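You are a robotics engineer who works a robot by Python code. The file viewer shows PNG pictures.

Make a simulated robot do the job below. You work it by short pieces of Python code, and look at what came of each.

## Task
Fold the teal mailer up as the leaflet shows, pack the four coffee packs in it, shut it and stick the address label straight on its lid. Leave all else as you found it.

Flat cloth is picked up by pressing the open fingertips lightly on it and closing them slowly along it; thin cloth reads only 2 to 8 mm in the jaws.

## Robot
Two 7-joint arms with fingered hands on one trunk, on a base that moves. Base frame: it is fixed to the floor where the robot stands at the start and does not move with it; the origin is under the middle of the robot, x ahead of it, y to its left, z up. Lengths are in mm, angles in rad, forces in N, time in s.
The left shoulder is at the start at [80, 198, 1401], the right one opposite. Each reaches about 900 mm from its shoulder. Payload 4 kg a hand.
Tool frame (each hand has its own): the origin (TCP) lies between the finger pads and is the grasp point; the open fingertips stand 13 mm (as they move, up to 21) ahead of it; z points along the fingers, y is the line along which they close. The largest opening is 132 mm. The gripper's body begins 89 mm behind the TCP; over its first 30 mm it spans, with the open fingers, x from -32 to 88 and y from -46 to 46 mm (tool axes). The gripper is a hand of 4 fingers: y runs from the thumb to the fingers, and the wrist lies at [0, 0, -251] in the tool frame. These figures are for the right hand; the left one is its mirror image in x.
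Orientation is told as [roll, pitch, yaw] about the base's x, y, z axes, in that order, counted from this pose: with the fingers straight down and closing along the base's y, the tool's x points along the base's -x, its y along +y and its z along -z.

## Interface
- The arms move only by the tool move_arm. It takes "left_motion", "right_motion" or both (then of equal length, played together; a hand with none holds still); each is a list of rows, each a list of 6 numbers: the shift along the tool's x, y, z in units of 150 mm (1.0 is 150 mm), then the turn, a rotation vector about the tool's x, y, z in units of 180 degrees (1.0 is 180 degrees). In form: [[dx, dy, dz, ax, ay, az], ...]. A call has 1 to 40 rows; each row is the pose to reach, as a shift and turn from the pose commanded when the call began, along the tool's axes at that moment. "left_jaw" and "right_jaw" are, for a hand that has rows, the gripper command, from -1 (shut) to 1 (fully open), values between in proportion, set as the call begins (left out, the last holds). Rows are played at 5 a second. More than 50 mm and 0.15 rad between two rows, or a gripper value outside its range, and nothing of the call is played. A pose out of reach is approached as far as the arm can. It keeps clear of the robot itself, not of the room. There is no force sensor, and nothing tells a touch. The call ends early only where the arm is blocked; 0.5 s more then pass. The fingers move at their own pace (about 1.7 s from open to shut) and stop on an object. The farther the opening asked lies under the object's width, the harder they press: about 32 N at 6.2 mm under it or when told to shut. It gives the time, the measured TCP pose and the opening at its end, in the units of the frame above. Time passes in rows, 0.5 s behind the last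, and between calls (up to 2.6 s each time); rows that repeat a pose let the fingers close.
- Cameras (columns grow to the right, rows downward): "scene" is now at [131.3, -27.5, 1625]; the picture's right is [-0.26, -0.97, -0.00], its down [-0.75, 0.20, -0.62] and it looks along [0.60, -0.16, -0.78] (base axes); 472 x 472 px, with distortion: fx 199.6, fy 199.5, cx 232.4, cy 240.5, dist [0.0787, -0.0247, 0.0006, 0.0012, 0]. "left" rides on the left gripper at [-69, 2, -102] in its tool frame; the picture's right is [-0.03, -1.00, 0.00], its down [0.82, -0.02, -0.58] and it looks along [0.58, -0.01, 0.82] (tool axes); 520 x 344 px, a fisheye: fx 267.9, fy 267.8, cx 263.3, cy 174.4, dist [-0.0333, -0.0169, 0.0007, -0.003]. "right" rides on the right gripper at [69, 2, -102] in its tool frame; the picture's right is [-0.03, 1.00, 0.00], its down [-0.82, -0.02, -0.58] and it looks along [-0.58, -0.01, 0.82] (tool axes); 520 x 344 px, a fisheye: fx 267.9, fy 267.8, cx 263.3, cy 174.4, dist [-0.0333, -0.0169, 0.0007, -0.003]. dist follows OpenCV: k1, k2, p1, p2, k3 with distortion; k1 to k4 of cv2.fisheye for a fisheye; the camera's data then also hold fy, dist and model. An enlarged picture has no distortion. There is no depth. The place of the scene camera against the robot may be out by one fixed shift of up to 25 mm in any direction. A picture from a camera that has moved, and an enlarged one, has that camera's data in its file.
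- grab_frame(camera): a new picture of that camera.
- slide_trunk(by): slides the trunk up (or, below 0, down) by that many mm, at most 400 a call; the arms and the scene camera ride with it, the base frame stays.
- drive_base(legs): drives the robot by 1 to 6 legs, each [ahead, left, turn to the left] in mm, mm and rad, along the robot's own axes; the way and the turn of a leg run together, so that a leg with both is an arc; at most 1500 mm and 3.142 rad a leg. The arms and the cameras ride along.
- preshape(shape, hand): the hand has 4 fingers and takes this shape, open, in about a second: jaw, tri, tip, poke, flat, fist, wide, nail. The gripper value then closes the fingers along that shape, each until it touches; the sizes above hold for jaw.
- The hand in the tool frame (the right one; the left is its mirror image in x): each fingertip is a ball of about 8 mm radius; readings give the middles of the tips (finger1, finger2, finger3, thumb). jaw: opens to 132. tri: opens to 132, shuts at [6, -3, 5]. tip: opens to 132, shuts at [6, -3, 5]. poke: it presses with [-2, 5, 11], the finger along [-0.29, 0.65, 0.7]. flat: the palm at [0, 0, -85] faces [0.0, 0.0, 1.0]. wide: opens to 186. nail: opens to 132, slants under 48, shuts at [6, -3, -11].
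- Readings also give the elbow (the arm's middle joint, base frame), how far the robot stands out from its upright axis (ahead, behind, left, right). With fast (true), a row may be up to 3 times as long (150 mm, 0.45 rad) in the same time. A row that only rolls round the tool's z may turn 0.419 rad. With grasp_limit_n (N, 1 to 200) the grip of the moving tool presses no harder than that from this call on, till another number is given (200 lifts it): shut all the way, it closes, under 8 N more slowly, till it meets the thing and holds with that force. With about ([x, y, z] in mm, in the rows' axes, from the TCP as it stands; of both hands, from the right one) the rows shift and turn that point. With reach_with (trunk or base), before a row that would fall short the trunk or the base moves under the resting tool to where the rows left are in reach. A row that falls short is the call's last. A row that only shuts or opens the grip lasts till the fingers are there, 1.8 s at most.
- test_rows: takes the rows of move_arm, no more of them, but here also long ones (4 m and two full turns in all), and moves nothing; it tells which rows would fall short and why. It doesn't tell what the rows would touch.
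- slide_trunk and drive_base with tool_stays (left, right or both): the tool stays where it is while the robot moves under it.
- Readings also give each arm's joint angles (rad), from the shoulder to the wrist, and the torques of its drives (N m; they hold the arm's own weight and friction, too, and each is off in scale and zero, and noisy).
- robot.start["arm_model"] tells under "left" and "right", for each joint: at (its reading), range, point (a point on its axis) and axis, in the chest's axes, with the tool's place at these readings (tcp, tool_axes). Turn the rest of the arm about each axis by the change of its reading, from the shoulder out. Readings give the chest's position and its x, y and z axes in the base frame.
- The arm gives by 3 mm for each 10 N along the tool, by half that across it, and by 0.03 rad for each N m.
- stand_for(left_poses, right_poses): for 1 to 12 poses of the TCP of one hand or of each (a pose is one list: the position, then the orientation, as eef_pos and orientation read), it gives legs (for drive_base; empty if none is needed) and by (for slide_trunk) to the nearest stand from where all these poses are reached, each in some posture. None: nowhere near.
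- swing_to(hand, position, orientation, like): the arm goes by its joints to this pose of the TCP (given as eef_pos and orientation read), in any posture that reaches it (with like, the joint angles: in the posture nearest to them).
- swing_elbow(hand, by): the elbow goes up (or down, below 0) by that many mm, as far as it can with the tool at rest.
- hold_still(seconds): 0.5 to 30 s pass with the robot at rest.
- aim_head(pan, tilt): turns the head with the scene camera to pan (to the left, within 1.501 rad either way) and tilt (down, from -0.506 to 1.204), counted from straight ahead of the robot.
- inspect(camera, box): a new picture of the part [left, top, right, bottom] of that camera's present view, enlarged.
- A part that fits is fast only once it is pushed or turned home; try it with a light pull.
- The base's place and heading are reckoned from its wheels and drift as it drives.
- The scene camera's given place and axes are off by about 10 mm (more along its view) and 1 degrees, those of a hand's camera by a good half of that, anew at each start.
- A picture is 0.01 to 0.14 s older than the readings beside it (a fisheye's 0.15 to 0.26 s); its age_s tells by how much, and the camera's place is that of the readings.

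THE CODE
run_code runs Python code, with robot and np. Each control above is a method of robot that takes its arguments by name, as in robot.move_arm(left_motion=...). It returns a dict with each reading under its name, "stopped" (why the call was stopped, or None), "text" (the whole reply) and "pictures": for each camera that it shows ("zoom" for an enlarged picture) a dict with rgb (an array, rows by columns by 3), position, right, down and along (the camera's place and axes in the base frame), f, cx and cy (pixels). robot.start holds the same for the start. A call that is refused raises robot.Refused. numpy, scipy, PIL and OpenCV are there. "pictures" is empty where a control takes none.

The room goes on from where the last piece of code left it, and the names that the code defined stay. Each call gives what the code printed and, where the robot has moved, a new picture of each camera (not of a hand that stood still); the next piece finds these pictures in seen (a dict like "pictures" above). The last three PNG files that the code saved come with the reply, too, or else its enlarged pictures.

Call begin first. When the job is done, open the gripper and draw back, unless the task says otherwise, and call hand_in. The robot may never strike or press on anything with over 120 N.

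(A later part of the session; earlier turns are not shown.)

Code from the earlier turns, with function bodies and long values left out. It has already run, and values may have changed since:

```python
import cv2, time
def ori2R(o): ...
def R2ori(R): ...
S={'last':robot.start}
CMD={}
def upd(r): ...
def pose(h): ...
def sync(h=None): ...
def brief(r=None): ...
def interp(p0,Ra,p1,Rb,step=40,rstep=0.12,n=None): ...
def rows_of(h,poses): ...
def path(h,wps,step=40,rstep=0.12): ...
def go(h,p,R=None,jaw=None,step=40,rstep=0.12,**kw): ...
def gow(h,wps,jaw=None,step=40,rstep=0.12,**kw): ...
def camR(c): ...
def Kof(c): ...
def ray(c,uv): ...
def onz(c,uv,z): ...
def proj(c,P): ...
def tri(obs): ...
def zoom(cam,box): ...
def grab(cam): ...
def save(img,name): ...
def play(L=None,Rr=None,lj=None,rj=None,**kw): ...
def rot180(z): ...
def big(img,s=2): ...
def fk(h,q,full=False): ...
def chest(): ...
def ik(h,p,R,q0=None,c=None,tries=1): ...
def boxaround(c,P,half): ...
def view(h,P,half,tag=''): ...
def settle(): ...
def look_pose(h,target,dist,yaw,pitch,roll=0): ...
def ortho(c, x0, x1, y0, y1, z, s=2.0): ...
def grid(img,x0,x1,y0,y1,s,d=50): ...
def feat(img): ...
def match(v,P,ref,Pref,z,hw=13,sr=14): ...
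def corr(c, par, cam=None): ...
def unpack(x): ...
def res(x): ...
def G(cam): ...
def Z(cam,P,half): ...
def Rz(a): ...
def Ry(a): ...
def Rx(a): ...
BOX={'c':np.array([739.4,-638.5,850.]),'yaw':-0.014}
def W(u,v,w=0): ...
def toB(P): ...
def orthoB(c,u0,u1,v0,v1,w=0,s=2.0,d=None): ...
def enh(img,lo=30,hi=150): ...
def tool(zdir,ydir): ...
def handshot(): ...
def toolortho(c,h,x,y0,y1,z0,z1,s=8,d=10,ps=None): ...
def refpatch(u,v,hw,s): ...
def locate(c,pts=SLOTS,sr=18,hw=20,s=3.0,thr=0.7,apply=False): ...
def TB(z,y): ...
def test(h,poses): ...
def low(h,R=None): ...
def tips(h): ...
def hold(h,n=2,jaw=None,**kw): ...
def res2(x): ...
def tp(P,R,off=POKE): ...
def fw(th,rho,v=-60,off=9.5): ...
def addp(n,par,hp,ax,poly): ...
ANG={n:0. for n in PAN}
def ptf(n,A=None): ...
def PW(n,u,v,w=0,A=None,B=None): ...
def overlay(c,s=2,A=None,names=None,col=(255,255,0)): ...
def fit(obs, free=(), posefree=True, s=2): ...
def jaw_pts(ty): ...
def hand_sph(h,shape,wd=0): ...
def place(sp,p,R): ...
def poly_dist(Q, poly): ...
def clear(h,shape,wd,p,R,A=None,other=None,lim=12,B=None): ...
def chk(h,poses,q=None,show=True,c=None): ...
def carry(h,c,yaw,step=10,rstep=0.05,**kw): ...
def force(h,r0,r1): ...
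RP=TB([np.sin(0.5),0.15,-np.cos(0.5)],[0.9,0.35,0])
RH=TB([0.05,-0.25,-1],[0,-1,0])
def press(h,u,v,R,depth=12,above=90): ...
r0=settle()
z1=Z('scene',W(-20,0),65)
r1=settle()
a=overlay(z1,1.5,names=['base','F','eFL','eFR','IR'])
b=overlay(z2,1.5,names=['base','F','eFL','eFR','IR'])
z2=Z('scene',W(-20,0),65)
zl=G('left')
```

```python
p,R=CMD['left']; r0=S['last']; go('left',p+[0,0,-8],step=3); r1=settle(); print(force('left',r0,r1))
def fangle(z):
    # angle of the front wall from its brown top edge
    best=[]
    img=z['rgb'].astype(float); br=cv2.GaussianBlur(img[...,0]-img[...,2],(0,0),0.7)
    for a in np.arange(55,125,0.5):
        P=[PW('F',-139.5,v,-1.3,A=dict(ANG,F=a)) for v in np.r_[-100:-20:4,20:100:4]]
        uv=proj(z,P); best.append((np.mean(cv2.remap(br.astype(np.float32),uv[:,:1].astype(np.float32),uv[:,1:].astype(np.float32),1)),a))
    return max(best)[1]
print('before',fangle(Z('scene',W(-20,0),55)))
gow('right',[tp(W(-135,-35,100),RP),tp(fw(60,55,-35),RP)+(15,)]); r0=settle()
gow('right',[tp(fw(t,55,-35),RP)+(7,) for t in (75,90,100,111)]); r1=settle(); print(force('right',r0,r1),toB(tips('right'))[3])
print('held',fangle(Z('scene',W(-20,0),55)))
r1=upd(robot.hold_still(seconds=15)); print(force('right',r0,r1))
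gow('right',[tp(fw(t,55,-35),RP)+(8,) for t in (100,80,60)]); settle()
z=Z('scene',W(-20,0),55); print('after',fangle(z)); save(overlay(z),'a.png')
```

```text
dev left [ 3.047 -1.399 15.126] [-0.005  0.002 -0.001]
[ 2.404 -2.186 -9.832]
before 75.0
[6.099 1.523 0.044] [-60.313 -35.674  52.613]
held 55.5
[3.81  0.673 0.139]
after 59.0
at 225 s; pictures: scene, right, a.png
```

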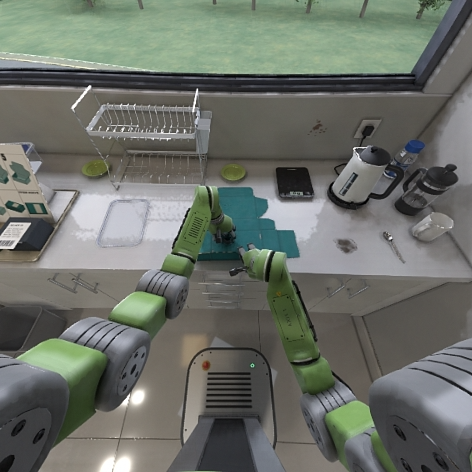

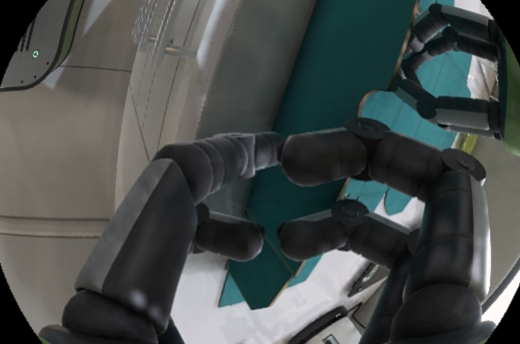

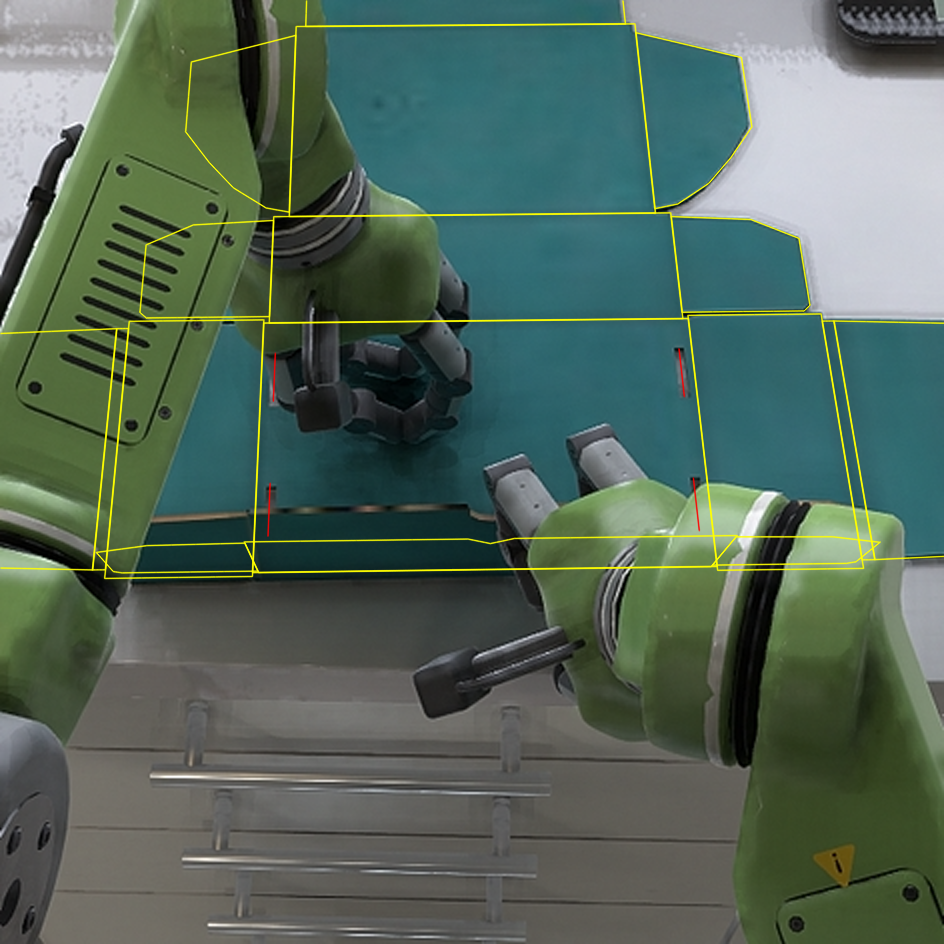

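```python
def edge_ang(z,n,pts,rng,s=0.5,ret=False):
    img=z['rgb'].astype(np.float32); br=cv2.GaussianBlur(img[...,0]-img[...,2],(0,0),0.7)
    br=br-cv2.GaussianBlur(br,(0,0),3); best=[]
    for a in np.arange(rng[0],rng[1],s):
        uv=proj(z,[PW(n,u,v,-1.3,A=dict(ANG,**{n:a})) for u,v in pts]).astype(np.float32)
        best.append((float(np.median(cv2.remap(br,uv[:,:1],uv[:,1:],1))),a))
    return max(best)
FP=[(-139.5,v) for v in np.r_[15:100:3]]
print('after 15 s',edge_ang(z,'F',FP,(65,125)))
gow('right',[tp(fw(t,55,-35),RP)+(7,) for t in (75,90,100,111)]); r1=settle(); print(force('right',r0,r1),toB(tips('right'))[3])
print('held',edge_ang(Z('scene',W(-20,0),55),'F',FP,(65,125)))
r1=upd(robot.hold_still(seconds=30)); print(force('right',r0,r1))
gow('right',[tp(fw(t,55,-35),RP)+(8,) for t in (100,80,60)]); settle()
print('after 45 s',edge_ang(Z('scene',W(-20,0),55),'F',FP,(65,125)))
for k in range(2):
    upd(robot.hold_still(seconds=20)); z=Z('scene',W(-20,0),55); print('rest',edge_ang(z,'F',FP,(65,125)))
ANG['F']=edge_ang(z,'F',FP,(65,125))[1]; save(overlay(z),'a.png')
```

```text
after 15 s (19.55266571044922, np.float64(87.0))
[4.544 1.419 1.268] [-59.468 -36.177  51.167]
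held (13.648436546325684, np.float64(110.5))
[4.338 0.778 0.258]
after 45 s (19.5958194732666, np.float64(88.0))
rest (19.98801040649414, np.float64(87.5))
rest (19.954803466796875, np.float64(87.5))
at 301 s; pictures: scene, a.png
```

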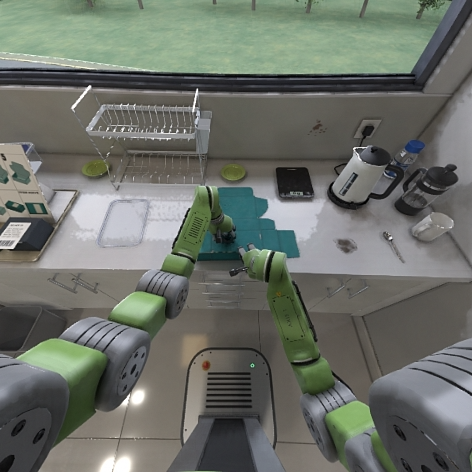

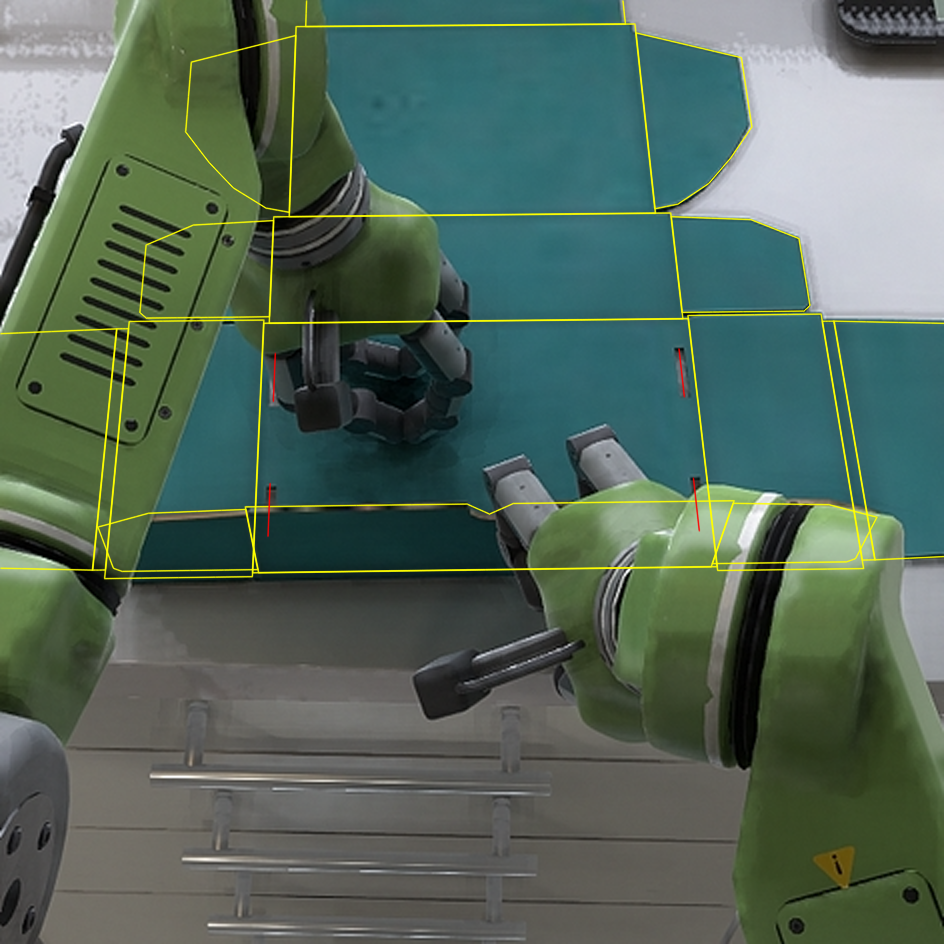

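```python
gow('right',[tp(W(-135,-40,100),RP),(W(-60,-260,140),ori2R([0,-0.1,-0.3]))])
p,R=CMD['left']; go('left',p+[0,0,110],step=15); go('left',[700,-400,1000],ori2R([0,0,np.pi-0.3])); settle(); sync(); brief()
def ik2(h,p,R,sg,c=None):
    best=None
    for q7 in(-2,0,2):
        q,e=ik(h,p,R,[0,0,1.0,0.8,sg*2.0,sg*2.4,q7],c)
        if np.sign(q[5])==sg and(best is None or e<best[1]-0.1): best=(q,round(float(e),1))
    return best
for sg in(1,-1):
    print('posture',sg)
    for h,p,z_,y_ in[('left',[725,-560,868],[0,0,-1],[0,-1,0]),('left',[725,-560,868],[0,-0.5,-1],[-1,0,0]),('left',[725,-560,868],[0,-0.5,-1],[1,0,0]),('right',[725,-690,880],[0,1,-0.8],[0,1,0]),('right',[725,-690,880],[0,0,-1],[0,1,0]),('right',[590,-780,850],[1,0.5,-0.8],[1,0,0]),('right',[590,-780,850],[1,1,-0.8],[1,0.8,0])]:
        print(h,z_,y_,ik2(h,p,tool(z_,y_),sg))
```

```text
t 308.2 stopped None
  left [698.7, -402.5, 1000.0] [0.001, 0.003, 2.847] w 0.0 jaw q [0.014, -0.108, 1.194, 0.932, 1.993, 2.704, 0.112] elb [405.7, -403.8, 1153.2]
  right [681.8, -899.6, 991.9] [-0.004, -0.097, -0.296] w 0.0 poke q [0.22, -0.199, 1.114, 1.155, 2.072, 2.594, 0.586] elb [377.3, -829.8, 1127.4]
posture 1
left [0, 0, -1] [0, -1, 0] (array([-0.318,  0.268,  0.465,  1.002,  2.391,  2.157,  1.136]), 0.0)
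left [0, -0.5, -1] [-1, 0, 0] (array([-0.092,  0.499, -0.21 ,  1.484,  2.862,  2.128, -0.564]), 2.9)
left [0, -0.5, -1] [1, 0, 0] (array([-0.093,  0.499, -0.21 ,  1.484,  2.862,  2.129,  2.578]), 2.8)
right [0, 1, -0.8] [0, 1, 0] (array([ 0.122,  0.577, -0.211,  1.36 ,  2.862,  2.49 ,  0.585]), 61.0)
right [0, 0, -1] [0, 1, 0] (array([-0.236,  0.233,  0.461,  1.104,  2.33 ,  2.257,  0.996]), 0.0)
right [1, 0.5, -0.8] [1, 0, 0] (array([-0.195, -0.524, -0.209,  2.19 ,  2.862,  0.626, -2.648]), 61.7)
right [1, 1, -0.8] [1, 0.8, 0] (array([ 0.674,  0.024, -0.211,  1.971,  2.862,  2.669,  0.867]), 113.3)
posture -1
left [0, 0, -1] [0, -1, 0] (array([-0.318,  0.166,  0.76 ,  0.73 ,  0.68 , -2.034, -0.575]), 0.0)
left [0, -0.5, -1] [-1, 0, 0] (array([ 0.025, -0.202,  1.4  ,  0.035,  1.114, -1.332,  3.002]), 78.6)
left [0, -0.5, -1] [1, 0, 0] (array([-0.088,  0.105,  0.673,  0.868,  1.098, -1.952,  0.747]), 0.0)
right [0, 1, -0.8] [0, 1, 0] (array([ 0.165,  0.793, -0.438,  0.035, -2.862, -2.862, -1.429]), 304.6)
right [0, 0, -1] [0, 1, 0] (array([-0.235,  0.093,  0.839,  0.764,  0.715, -2.095, -0.619]), 0.0)
right [1, 0.5, -0.8] [1, 0, 0] (array([ 0.09 ,  0.482, -0.454,  0.035, -2.862, -1.875, -1.885]), 171.1)
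right [1, 1, -0.8] [1, 0.8, 0] (array([-0.306, -1.152,  1.132,  0.882, -2.862, -0.466, -3.002]), 129.7)
at 308 s; pictures: scene, right, left
```

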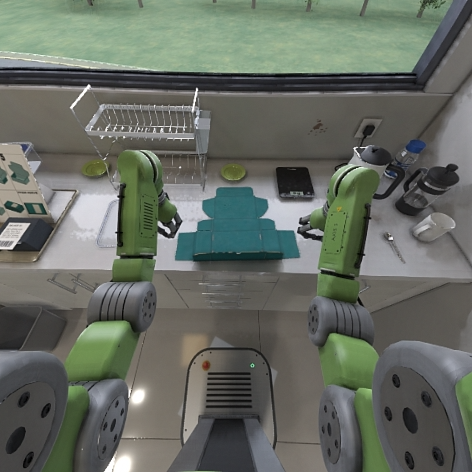

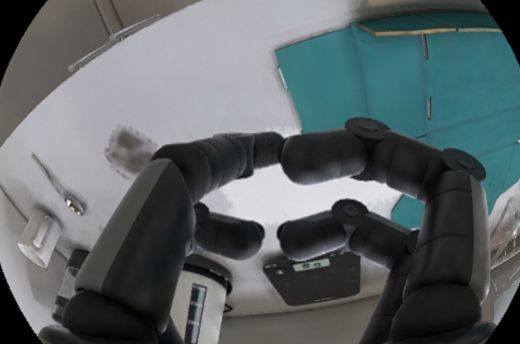

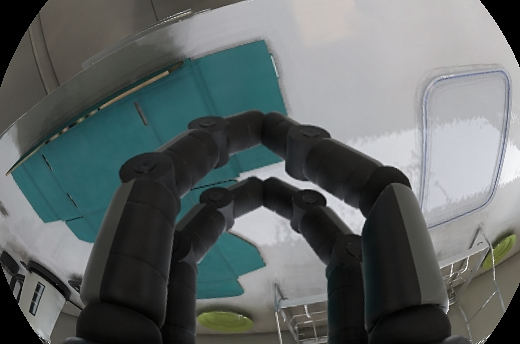

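```python
upd(robot.slide_trunk(by=70)); settle(); sync()
def ik2(h,p,R,sg=-1,c=None):
    best=None
    for q7 in(-2,0,2):
        q,e=ik(h,p,R,[0,0,1.0,0.8,0.9 if sg<0 else 2.2,sg*2.2,q7],c)
        if np.sign(q[5])==sg and(best is None or e<best[1]-0.1): best=(q,round(float(e),1))
    return best
for h,p,o in[('left',[690,-380,1060],[0,-0.3,np.pi]),('right',[690,-830,1060],[0,-0.3,0])]:
    if h=='left': o=list(R2ori(tool([0.3,0,-1],[0,-1,0])))
    q,e=ik2(h,p,ori2R(o)); print(q,e)
    try:
        r=upd(robot.swing_to(hand=h,position=p,orientation=[float(x) for x in o],like=[float(x) for x in q]))
    except robot.Refused as ex: print('refused',ex)
    settle(); sync()
brief()
```

```text
[ 0.073 -0.501  1.367  1.151  0.763 -2.143 -0.897] 0.0
[ 0.08  -0.516  1.416  1.148  0.788 -2.179 -0.877] 0.0
t 322.7 stopped None
  left [691.1, -379.0, 1059.8] [-0.001, 0.291, 3.142] w 0.0 jaw q [0.077, -0.545, 1.449, 1.098, 0.754, -2.122, -0.915] elb [325.2, -401.4, 1207.9]
  right [734.7, -715.0, 1042.8] [0.785, -0.368, -0.605] w 0.0 poke q [0.072, -0.881, 1.649, 0.876, -2.868, 1.187, 1.47] elb [272.4, -803.5, 1225.0]
at 323 s; pictures: scene, right, left
```

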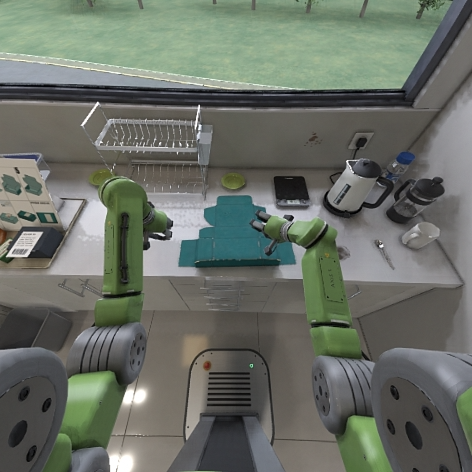

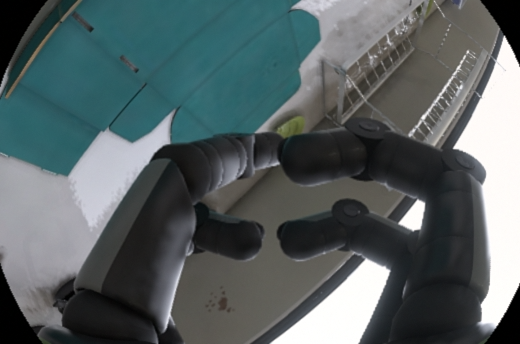

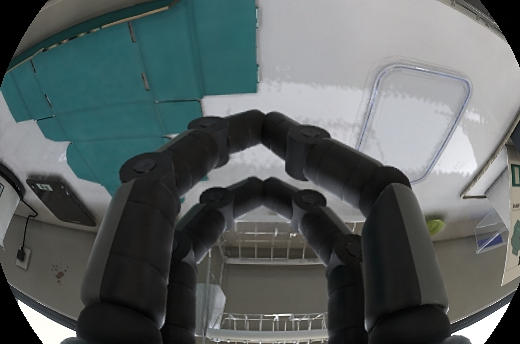

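```python
print(r['stopped']); print(r['text'])
```

```text
stopped (right hand): the arm was blocked (arm near the robot's body); the commanded pose is now the measured one
t: 322.1
left_eef_pos: [690.7, -378.7, 1058.9]
left_orientation: [-0.001, 0.287, 3.141]
left_grip_width: 0.0
left_shape: jaw
left_fingertips: [[-18.0, 4.1, 5.1], [18.4, 4.2, 4.2], [18.1, -3.9, 5.5], [-18.1, -3.5, 2.3]]
left_joint angles: [0.077, -0.545, 1.447, 1.098, 0.752, -2.121, -0.915]
left_joint torques: [0.51, 5.13, 10.12, 8.11, 0.14, 0.15, -0.01]
left_elbow: [325.2, -401.4, 1207.9]
right_eef_pos: [732.9, -715.7, 1041.1]
right_orientation: [0.783, -0.367, -0.603]
right_grip_width: 0.0
right_shape: poke
right_fingertips: [[17.8, 10.8, -33.0], [-18.1, 11.0, -33.0], [-18.4, -11.4, -33.0], [0.3, 1.0, 4.7]]
right_joint angles: [0.072, -0.881, 1.649, 0.874, -2.868, 1.187, 1.468]
right_joint torques: [-1.06, 6.12, 15.5, 7.35, 0.65, -0.42, 0.0]
right_elbow: [272.4, -803.5, 1225.0]
trunk travel left (down, up): [-844.0, -4.0]
robot x, y, heading: [181.6, -605.4, 0.003]
stands out: [573.0, 275.0, 286.0, 277.0]
chest position: [181.1, -605.4, 1424.8]
chest axes: [[1.0, 0.0018, -0.0015], [-0.0018, 1.0, -0.0001], [0.0015, 0.0001, 1.0]]
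head pan, tilt: [-0.002, 1.002]
stopped (right hand): the arm was blocked (arm near the robot's body); the commanded pose is now the measured one
at 323 s; pictures: none, as the robot has not moved
```

```python
p,R=CMD['right']; test('right',path('right',[(p+[70,-20,30],R)]))
r=go('right',p+[70,-20,30],R); settle(); sync(); brief()
p=[760,-800,1080]; o=[0,-0.3,0]; q,e=ik2('right',p,ori2R(o)); print(q,e)
try:
    r=upd(robot.swing_to(hand='right',position=p,orientation=o,like=[float(x) for x in q])); print(r['stopped'])
except robot.Refused as ex: print('refused',ex)
settle(); sync(); brief()
```

```text
every row is in reach
right fingertips at the last pose, as now bent (base frame): [[769.0, -732.0, 1096.0], [796.0, -751.0, 1110.0], [792.0, -767.0, 1095.0], [804.0, -732.0, 1071.0]]
t 324.3 stopped None
  left [691.5, -380.3, 1061.2] [0.001, 0.288, 3.138] w 0.0 jaw q [0.077, -0.536, 1.422, 1.114, 0.749, -2.115, -0.918] elb [325.9, -402.6, 1209.9]
  right [805.5, -735.0, 1073.0] [0.798, -0.37, -0.609] w 0.0 poke q [0.113, -0.515, 1.621, 0.564, -2.857, 1.236, 1.429] elb [342.9, -811.1, 1242.9]
[-0.002 -0.191  1.302  0.892  0.72  -2.106 -0.846] 0.0
None
t 330.4 stopped None
  left [691.4, -379.2, 1060.3] [0.0, 0.29, 3.141] w 0.0 jaw q [0.077, -0.56, 1.499, 1.068, 0.757, -2.128, -0.911] elb [328.8, -399.6, 1206.5]
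  right [759.6, -800.9, 1081.5] [0.003, -0.295, -0.001] w 0.0 poke q [-0.002, -0.211, 1.4, 0.824, 0.733, -2.126, -0.833] elb [394.6, -802.5, 1227.1]
at 330 s; pictures: scene, right
```

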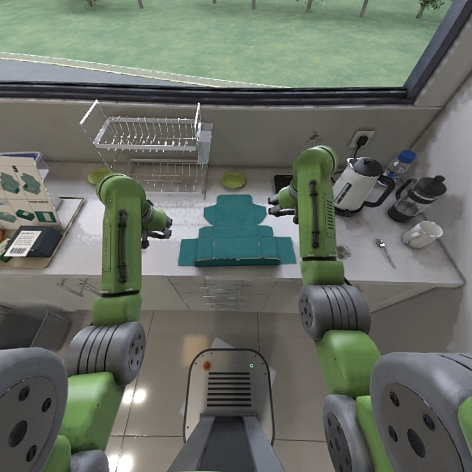

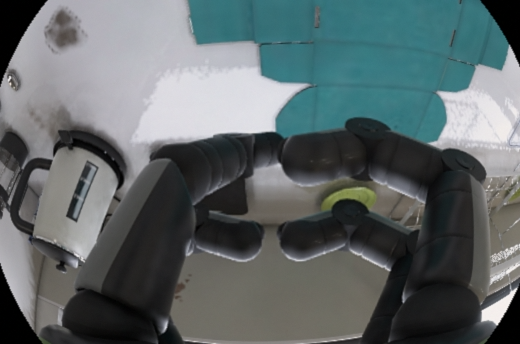

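```python
z=Z('scene',W(20,0),60); locate(z,pts=[(38,102),(38,-102),(252,156),(252,-156)],apply=True,sr=8)
go('right',[720,-880,1090],ori2R([0,-0.3,0]))
RG=TB([0,0,-1],[1,0,0])
pg=W(-74,0,42)
chk('left',[(pg+[0,0,60],RG),(pg,RG),([629,-600,895],RG),([650,-550,895],Rz(-0.78)@RG),([725,-517,895],Rz(-1.59)@RG)])
gow('left',[(pg+[0,0,75],RG)],jaw=-0.4); settle(); sync('left')
gow('left',[(pg+[0,0,50],RG),(pg,RG,12)]); settle()
save(overlay(G('left'),names=['F','base']),'a.png'); print(toB(tips('left')))
```

```text
(38, 102) [-3.  -0.3] 0.99
   (38, -102) [ 0.3 -0.3] 0.99
   (252, 156) [-4.   2.3] 1.0
   (252, -156) [0.3 2.7] 1.0
box [ 733.577 -638.014  853.2  ] 0.03450431533242101
left [(0.0, 0.37), (0.0, 0.37), (0.0, 0.39), (0.0, 0.48), (0.0, 0.54)] [-0.233  0.094  0.884  0.579  0.607 -1.893 -0.718]
[[ -46.266  -17.556   37.951]
 [ -46.283   18.145   38.036]
 [-102.683   17.759   37.85 ]
 [-102.263  -18.336   38.666]]
at 338 s; pictures: scene, right, left, a.png
```

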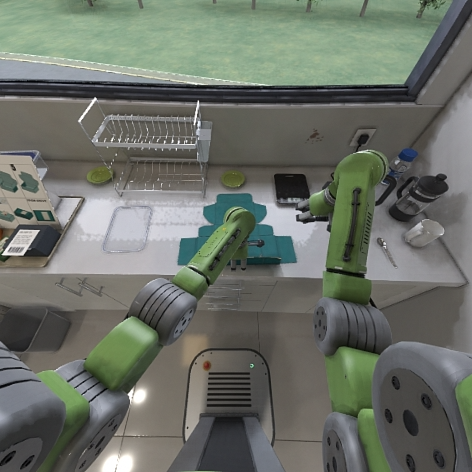

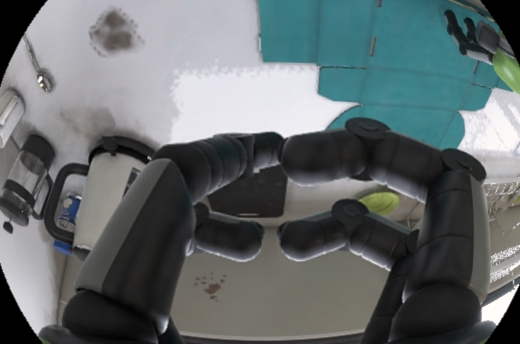

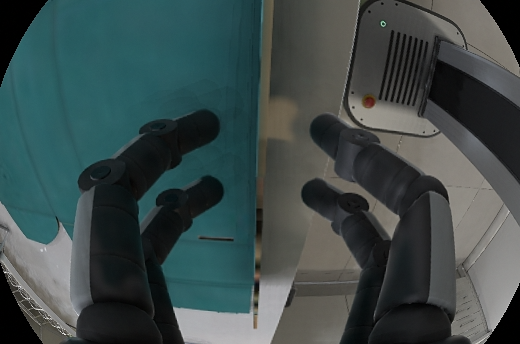

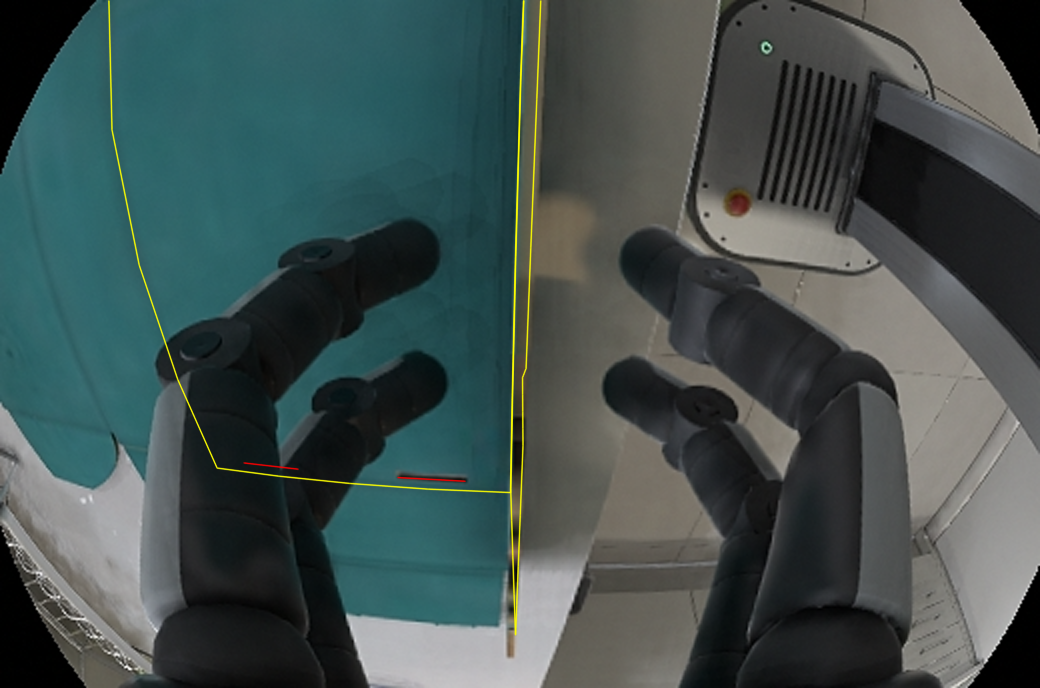

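```python
r=hold('left',6,-1,grasp_limit_n=22); print(r['left_grip_width'])
carry('left',[700,-605],0.0,step=10)
for a in(-0.25,-0.5,-0.75): carry('left',[700,-600],a,step=10,rstep=0.05)
settle(); z=Z('scene',W(40,0),95); save(overlay(z),'a.png'); brief()
```

```text
0.1
t 346.9 stopped None
  left [643.9, -548.9, 895.6] [-0.003, -0.006, -2.319] w 0.1 jaw q [-0.349, -0.328, 1.304, 0.586, 0.614, -1.901, 0.213] elb [359.1, -441.9, 1187.2]
  right [719.8, -880.1, 1091.0] [-0.005, -0.304, 0.002] w 0.0 poke q [0.195, -0.375, 1.515, 0.932, 0.841, -2.215, -0.958] elb [361.3, -822.0, 1215.7]
at 347 s; pictures: scene, left, a.png
```

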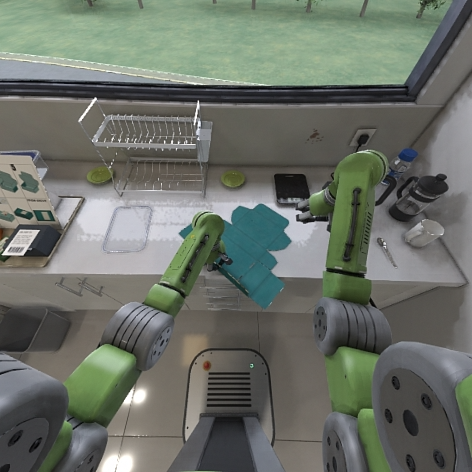

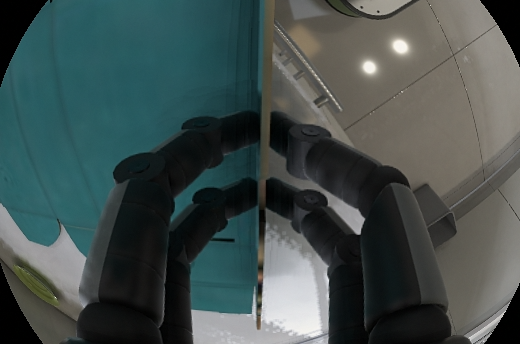

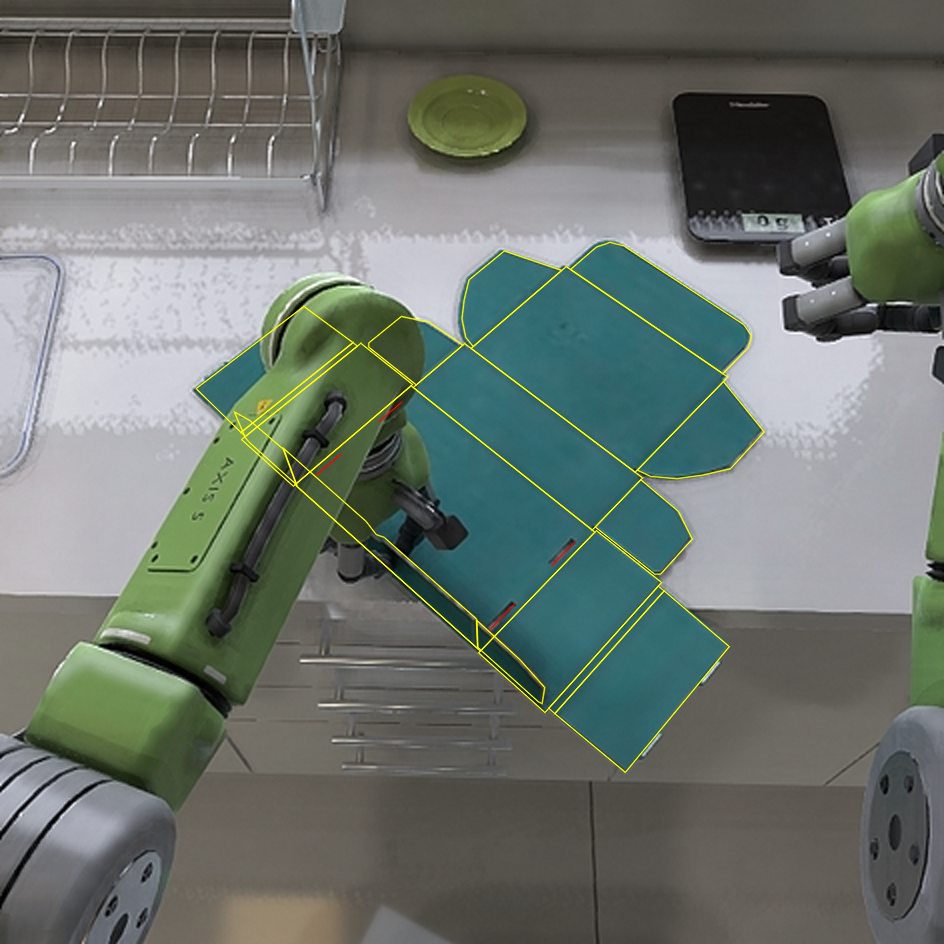

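```python
for a,cx in((-1.0,705),(-1.3,718),(-np.pi/2,730)): carry('left',[cx,-580],a,step=10,rstep=0.05)
settle(); z=Z('scene',W(40,0),95); locate(z,apply=True,sr=10); save(overlay(z),'a.png'); brief()
# plan
def lifted(phi):
    B=dict(BOX); T=Ry(np.radians(phi)); h=np.array([71,0,-1.5]); B['T']=T; B['c']=BOX['c']+Rz(BOX['yaw'])@(h-T@h); return B,dict(ANG,B=phi)
def arcpose(phi,frac,gw=56):
    B,A=lifted(phi); tip=PW('F',-71-gw,0,-1.4,A,B); R=Rz(BOX['yaw'])@Ry(np.radians(phi*frac))@tool([0,0,-1],[1,0,0]); return tip-R@[0,0,5],R
RHr=TB([-np.sin(0.8),0,-np.cos(0.8)],[0,1,0]); phr=W(125,0,-low('left',RHr)+2)
chk('left',[arcpose(a,0.6) for a in range(0,80,10)]); chk('right',[(phr,RHr)])
for a in(0,40,60,75):
    B,A=lifted(a); print(a,clear('left','jaw',0,*arcpose(a,0.6),A,('right','jaw',0,phr,RHr),B=B),clear('right','jaw',0,phr,RHr,A,B=B))
```

```text
(38, 102) [-2.3 -4. ] 0.48
   (-37.5, 102) [-7.7 -5. ] 0.07
   (38, -102) [ 0.7 -0.3] 0.97
   (-37.5, -102) [ 0.3 -1. ] 0.97
box [ 729.327 -579.603  853.2  ] -1.5620053444704083
t 352.4 stopped None
  left [728.2, -506.1, 896.9] [0.005, -0.001, -3.137] w 0.1 jaw q [-0.204, 0.058, 0.988, 0.51, 0.609, -1.888, -0.761] elb [428.5, -440.1, 1191.0]
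  right [719.9, -880.0, 1091.0] [-0.005, -0.304, 0.002] w 0.0 poke q [0.195, -0.377, 1.517, 0.934, 0.841, -2.217, -0.958] elb [361.3, -822.0, 1215.7]
left [(0.0, 0.47), (0.0, 0.43), (0.0, 0.37), (0.0, 0.29), (0.0, 0.2), (0.0, 0.12), (0.0, 0.1), (12.0, 0.24)] [-0.729  1.25  -0.212  0.329  0.294 -2.292 -0.025]
right [(0.0, 0.18)] [ 0.175  0.253  0.766  0.212  1.333 -1.759  0.175]
0 {'F': (-1.9, 'f0d')} {'B': (2.2, 'f1d'), 'lid': (3.9, 'f1d'), 'top': (4.9, 'f1d')}
40 {'F': (-2.1, 'f0d')} {'B': (2.6, 'f2d'), 'lid': (4.7, 'f1d'), 'top': (4.9, 'f1d')}
60 {'F': (-2.4, 'f0d'), 'hand': (24.7, 'f1p', 'cam')} {'B': (3.0, 'f1d'), 'lid': (5.2, 'f1d'), 'top': (4.9, 'f1d')}
75 {'F': (-2.7, 'f0d'), 'hand': (-5.4, 'f1p', 'cam')} {'B': (3.3, 'f1d'), 'lid': (5.6, 'f1d'), 'top': (4.9, 'f1d')}
at 352 s; pictures: scene, left, a.png
```

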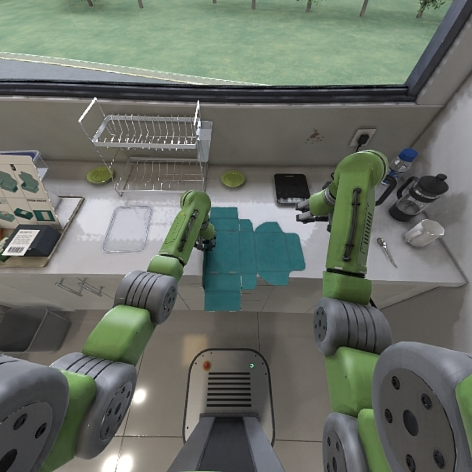

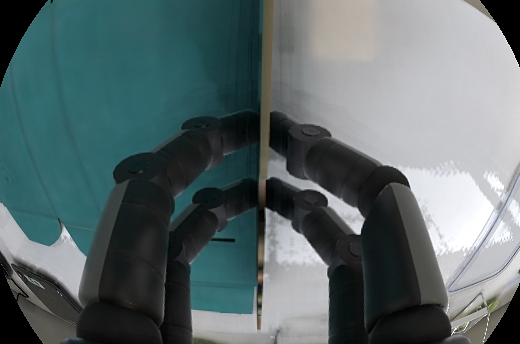

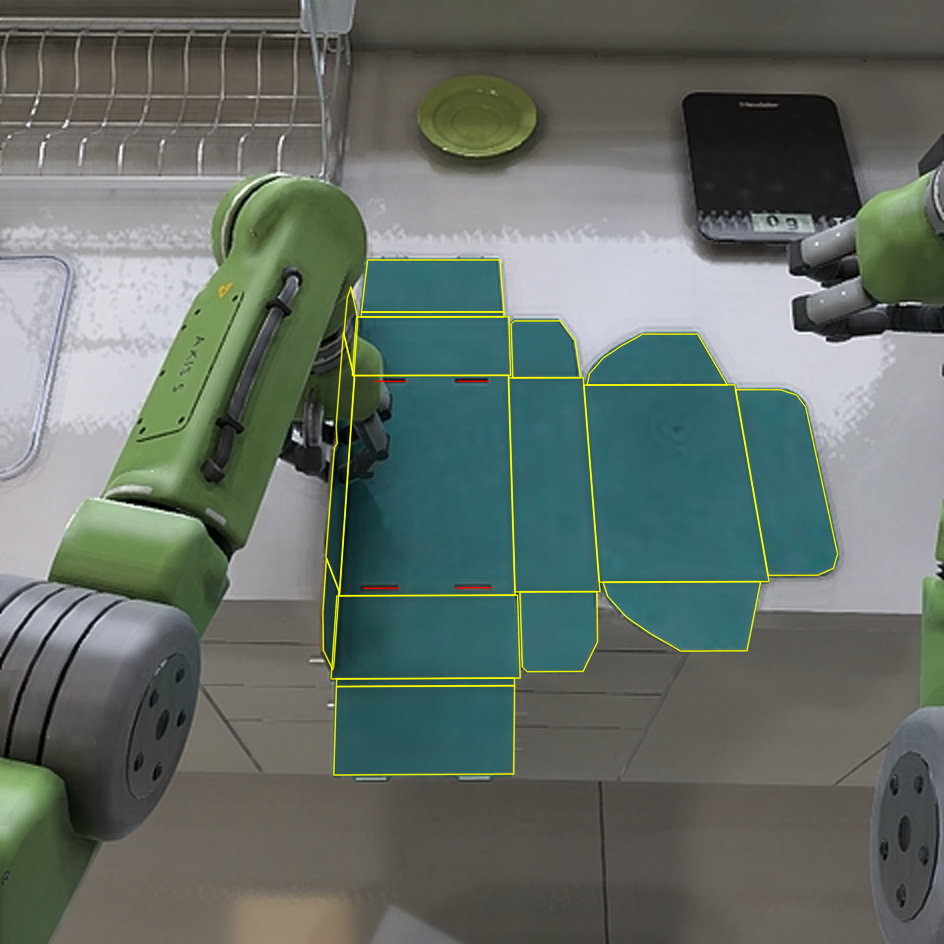

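```python
upd(robot.preshape(shape='jaw',hand='right')); hold('right',8,-1); settle(); sync('right')
RHr=TB([-np.sin(0.7),0,-np.cos(0.7)],[0,-1,0]); phr=W(96,0,-low('right',RHr)+2)
chk('right',[(phr+[0,0,90],RHr),(phr,RHr)])
for a in(0,40,62):
    B,A=lifted(a); print(a,clear('left','jaw',0,*arcpose(a,0.55),A,('right','jaw',0,phr,RHr),B=B),clear('right','jaw',0,phr,RHr,A,B=B,lim=30))
test('right',path('right',[(phr+[0,-40,120],RHr),(phr,RHr)]))
```

```text
right [(0.0, 0.56), (0.0, 0.27)] [ 0.077  0.202  0.574  0.645  1.274 -1.826 -2.727]
0 {'F': (-1.9, 'f0d')} {'base': (25.6, 'f2d'), 'B': (1.4, 'f0d'), 'lid': (22.6, 'f3m'), 'top': (4.1, 'f0d')}
40 {'F': (-2.2, 'f0d')} {'base': (21.8, 'f2d'), 'B': (1.7, 'f3d'), 'lid': (23.6, 'f3m'), 'top': (4.1, 'f0d')}
62 {'F': (-2.6, 'f0d'), 'hand': (14.1, 'f1p', 'lamp')} {'base': (13.6, 'f2d'), 'B': (2.2, 'f3d'), 'lid': (24.2, 'f0m'), 'top': (4.1, 'f0d')}
every row is in reach
right fingertips at the last pose, as now bent (base frame): [[726.0, -686.0, 863.0], [726.0, -657.0, 886.0], [735.0, -657.0, 886.0], [735.0, -685.0, 863.0]]
at 360 s; pictures: scene
```

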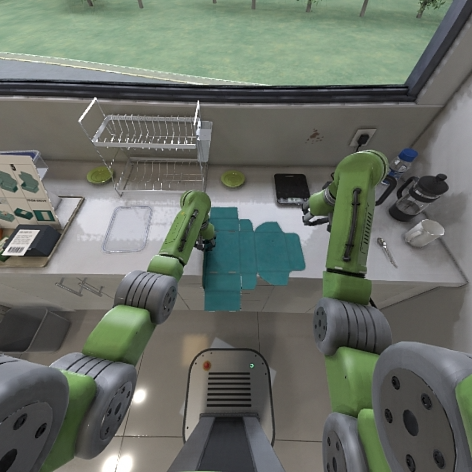

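```python
press('right',96,0,RHr,12,above=110)
print(toB(tips('right')))
hold('left',4,-0.7); p,R=arcpose(0,0.55); go('left',p,R,step=6); r=hold('left',8,-1,grasp_limit_n=7); print(r['left_grip_width'],toB(tips('left')))
r0=settle()
play(L=[arcpose(a,0.55) for a in np.arange(2.5,30.1,2.5)]); r1=settle(); print(force('left',r0,r1))
z=Z('scene',W(60,0,40),75)
B0=dict(BOX); B,A=lifted(30); BOX.update(B); save(overlay(z,A=A),'a.png'); BOX.clear(); BOX.update(B0)
```

```text
dev right [ 0.529  1.4   12.292] [ 0.003 -0.006 -0.003]
press [ 0.7  1.5 12.3] F [ 10.355  -3.124 -28.626]
[[105.516  -4.541  10.247]
 [ 77.849  -2.552  33.437]
 [ 78.042   5.651  32.123]
 [106.299   4.458  10.402]]
0.5 [[-70.91  -18.605  56.751]
 [-70.65   17.894  57.236]
 [-84.445  17.144  56.736]
 [-84.507 -19.557  56.851]]
[-0.991 -1.26   2.15 ]
at 378 s; pictures: scene, right, left, a.png
```

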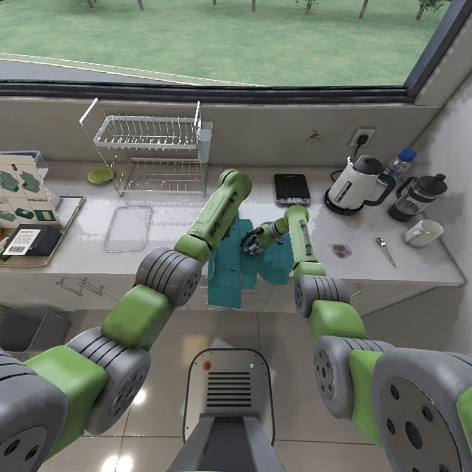

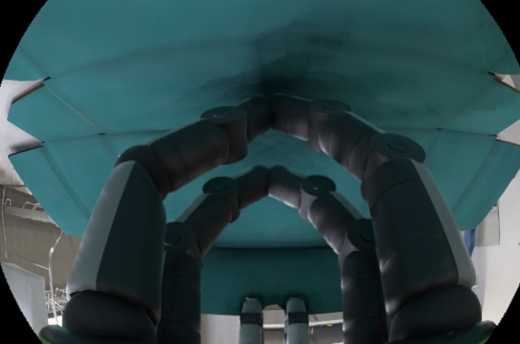

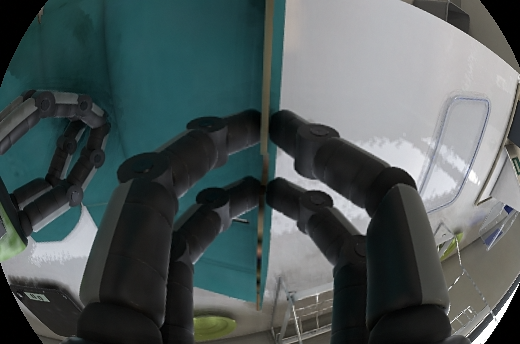

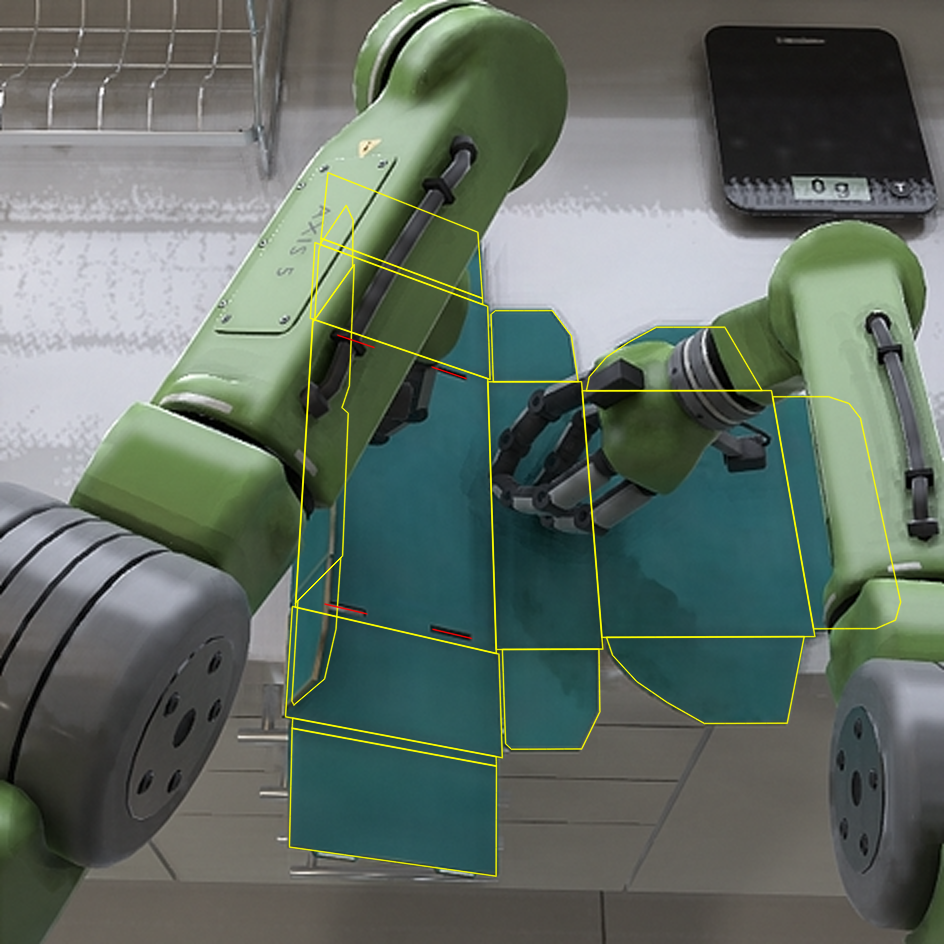

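```python
def ap(a):
    p,R=arcpose(a,0.55); return p+R@[0,3,0],R
play(L=[ap(a) for a in np.arange(32,62.1,2)]); r1=upd(robot.hold_still(seconds=14)); print(force('left',r0,r1)); brief()
z=Z('scene',W(60,0,40),75)
B0=dict(BOX); B,A=lifted(62); BOX.update(B); save(overlay(z,A=A),'a.png'); BOX.clear(); BOX.update(B0)
```

```text
[-3.057 -2.328  3.34 ]
t 395.4 stopped None
  left [729.5, -637.5, 1011.6] [-0.592, -0.002, -3.128] w 0.0 jaw q [-0.665, 0.927, 0.396, 0.091, 0.344, -2.244, -0.106] elb [498.7, -596.2, 1304.1]
  right [732.6, -674.5, 878.4] [-0.004, -0.7, 1.583] w 0.1 jaw q [0.073, 0.216, 0.567, 0.63, 1.267, -1.81, -2.738] elb [436.4, -816.6, 1154.1]
at 395 s; pictures: scene, left, a.png
```

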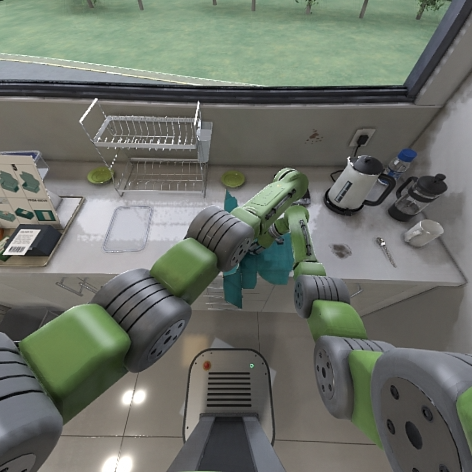

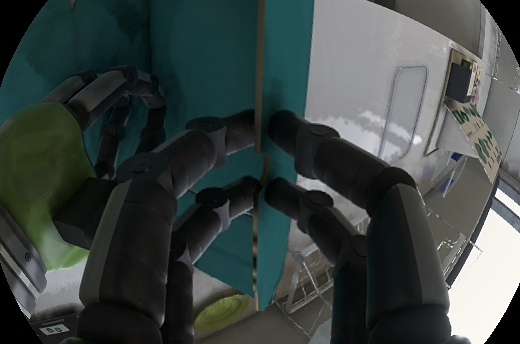

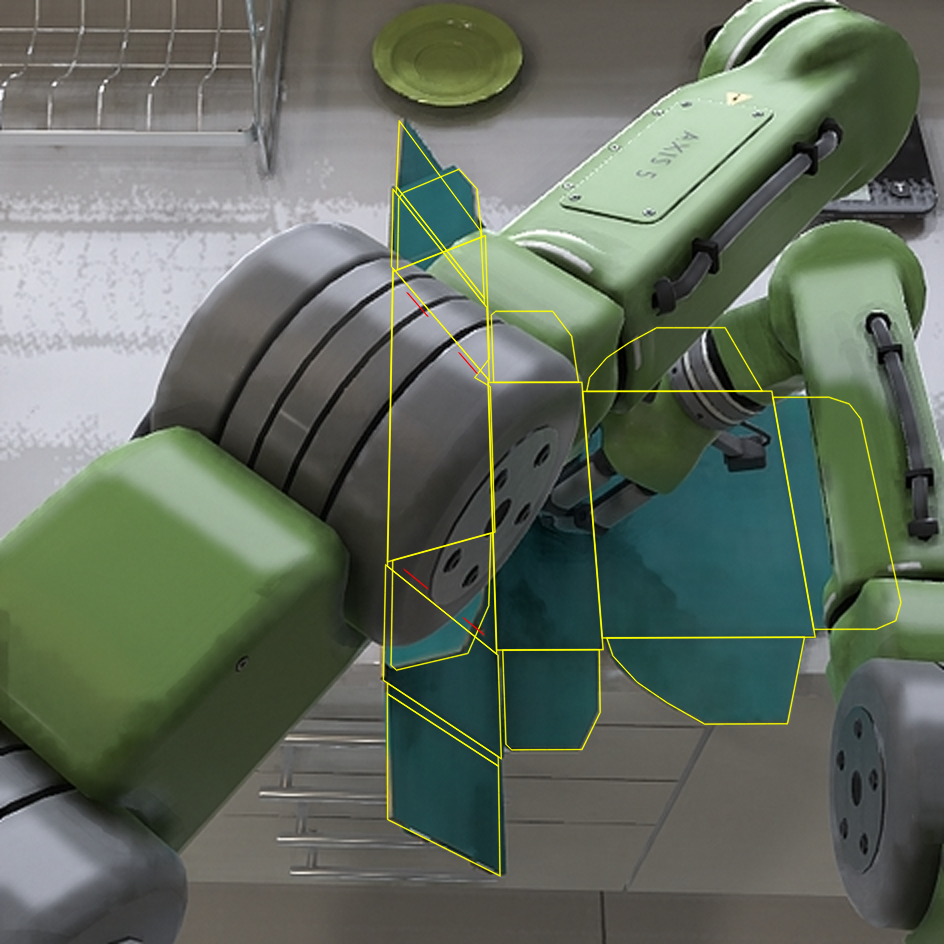

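```python
play(L=[ap(a) for a in np.arange(60,47.9,-2)])
p,R=CMD['right']
gow('right',[(p+[0,-5,25],R,6),(p+[0,-110,60],R,20),([700,-990,1010],TB([-0.25,0,-1],[0,-1,0]),30)]); settle()
play(L=[ap(a) for a in np.arange(46,-0.1,-2)]); settle()
ANG['B']=48
z=Z('scene',W(60,0,40),85); save(overlay(z),'a.png'); brief()
```

```text
t 408.7 stopped None
  left [730.5, -509.0, 914.1] [0.004, -0.004, -3.132] w 0.9 jaw q [-0.208, 0.068, 0.935, 0.634, 0.674, -2.009, -0.688] elb [428.7, -439.3, 1180.2]
  right [701.8, -988.8, 1008.2] [-0.001, -0.251, 1.585] w 0.1 jaw q [0.513, 0.187, 0.977, 0.665, 1.243, -2.531, -2.587] elb [432.9, -900.9, 1211.1]
at 409 s; pictures: scene, right, left, a.png
```

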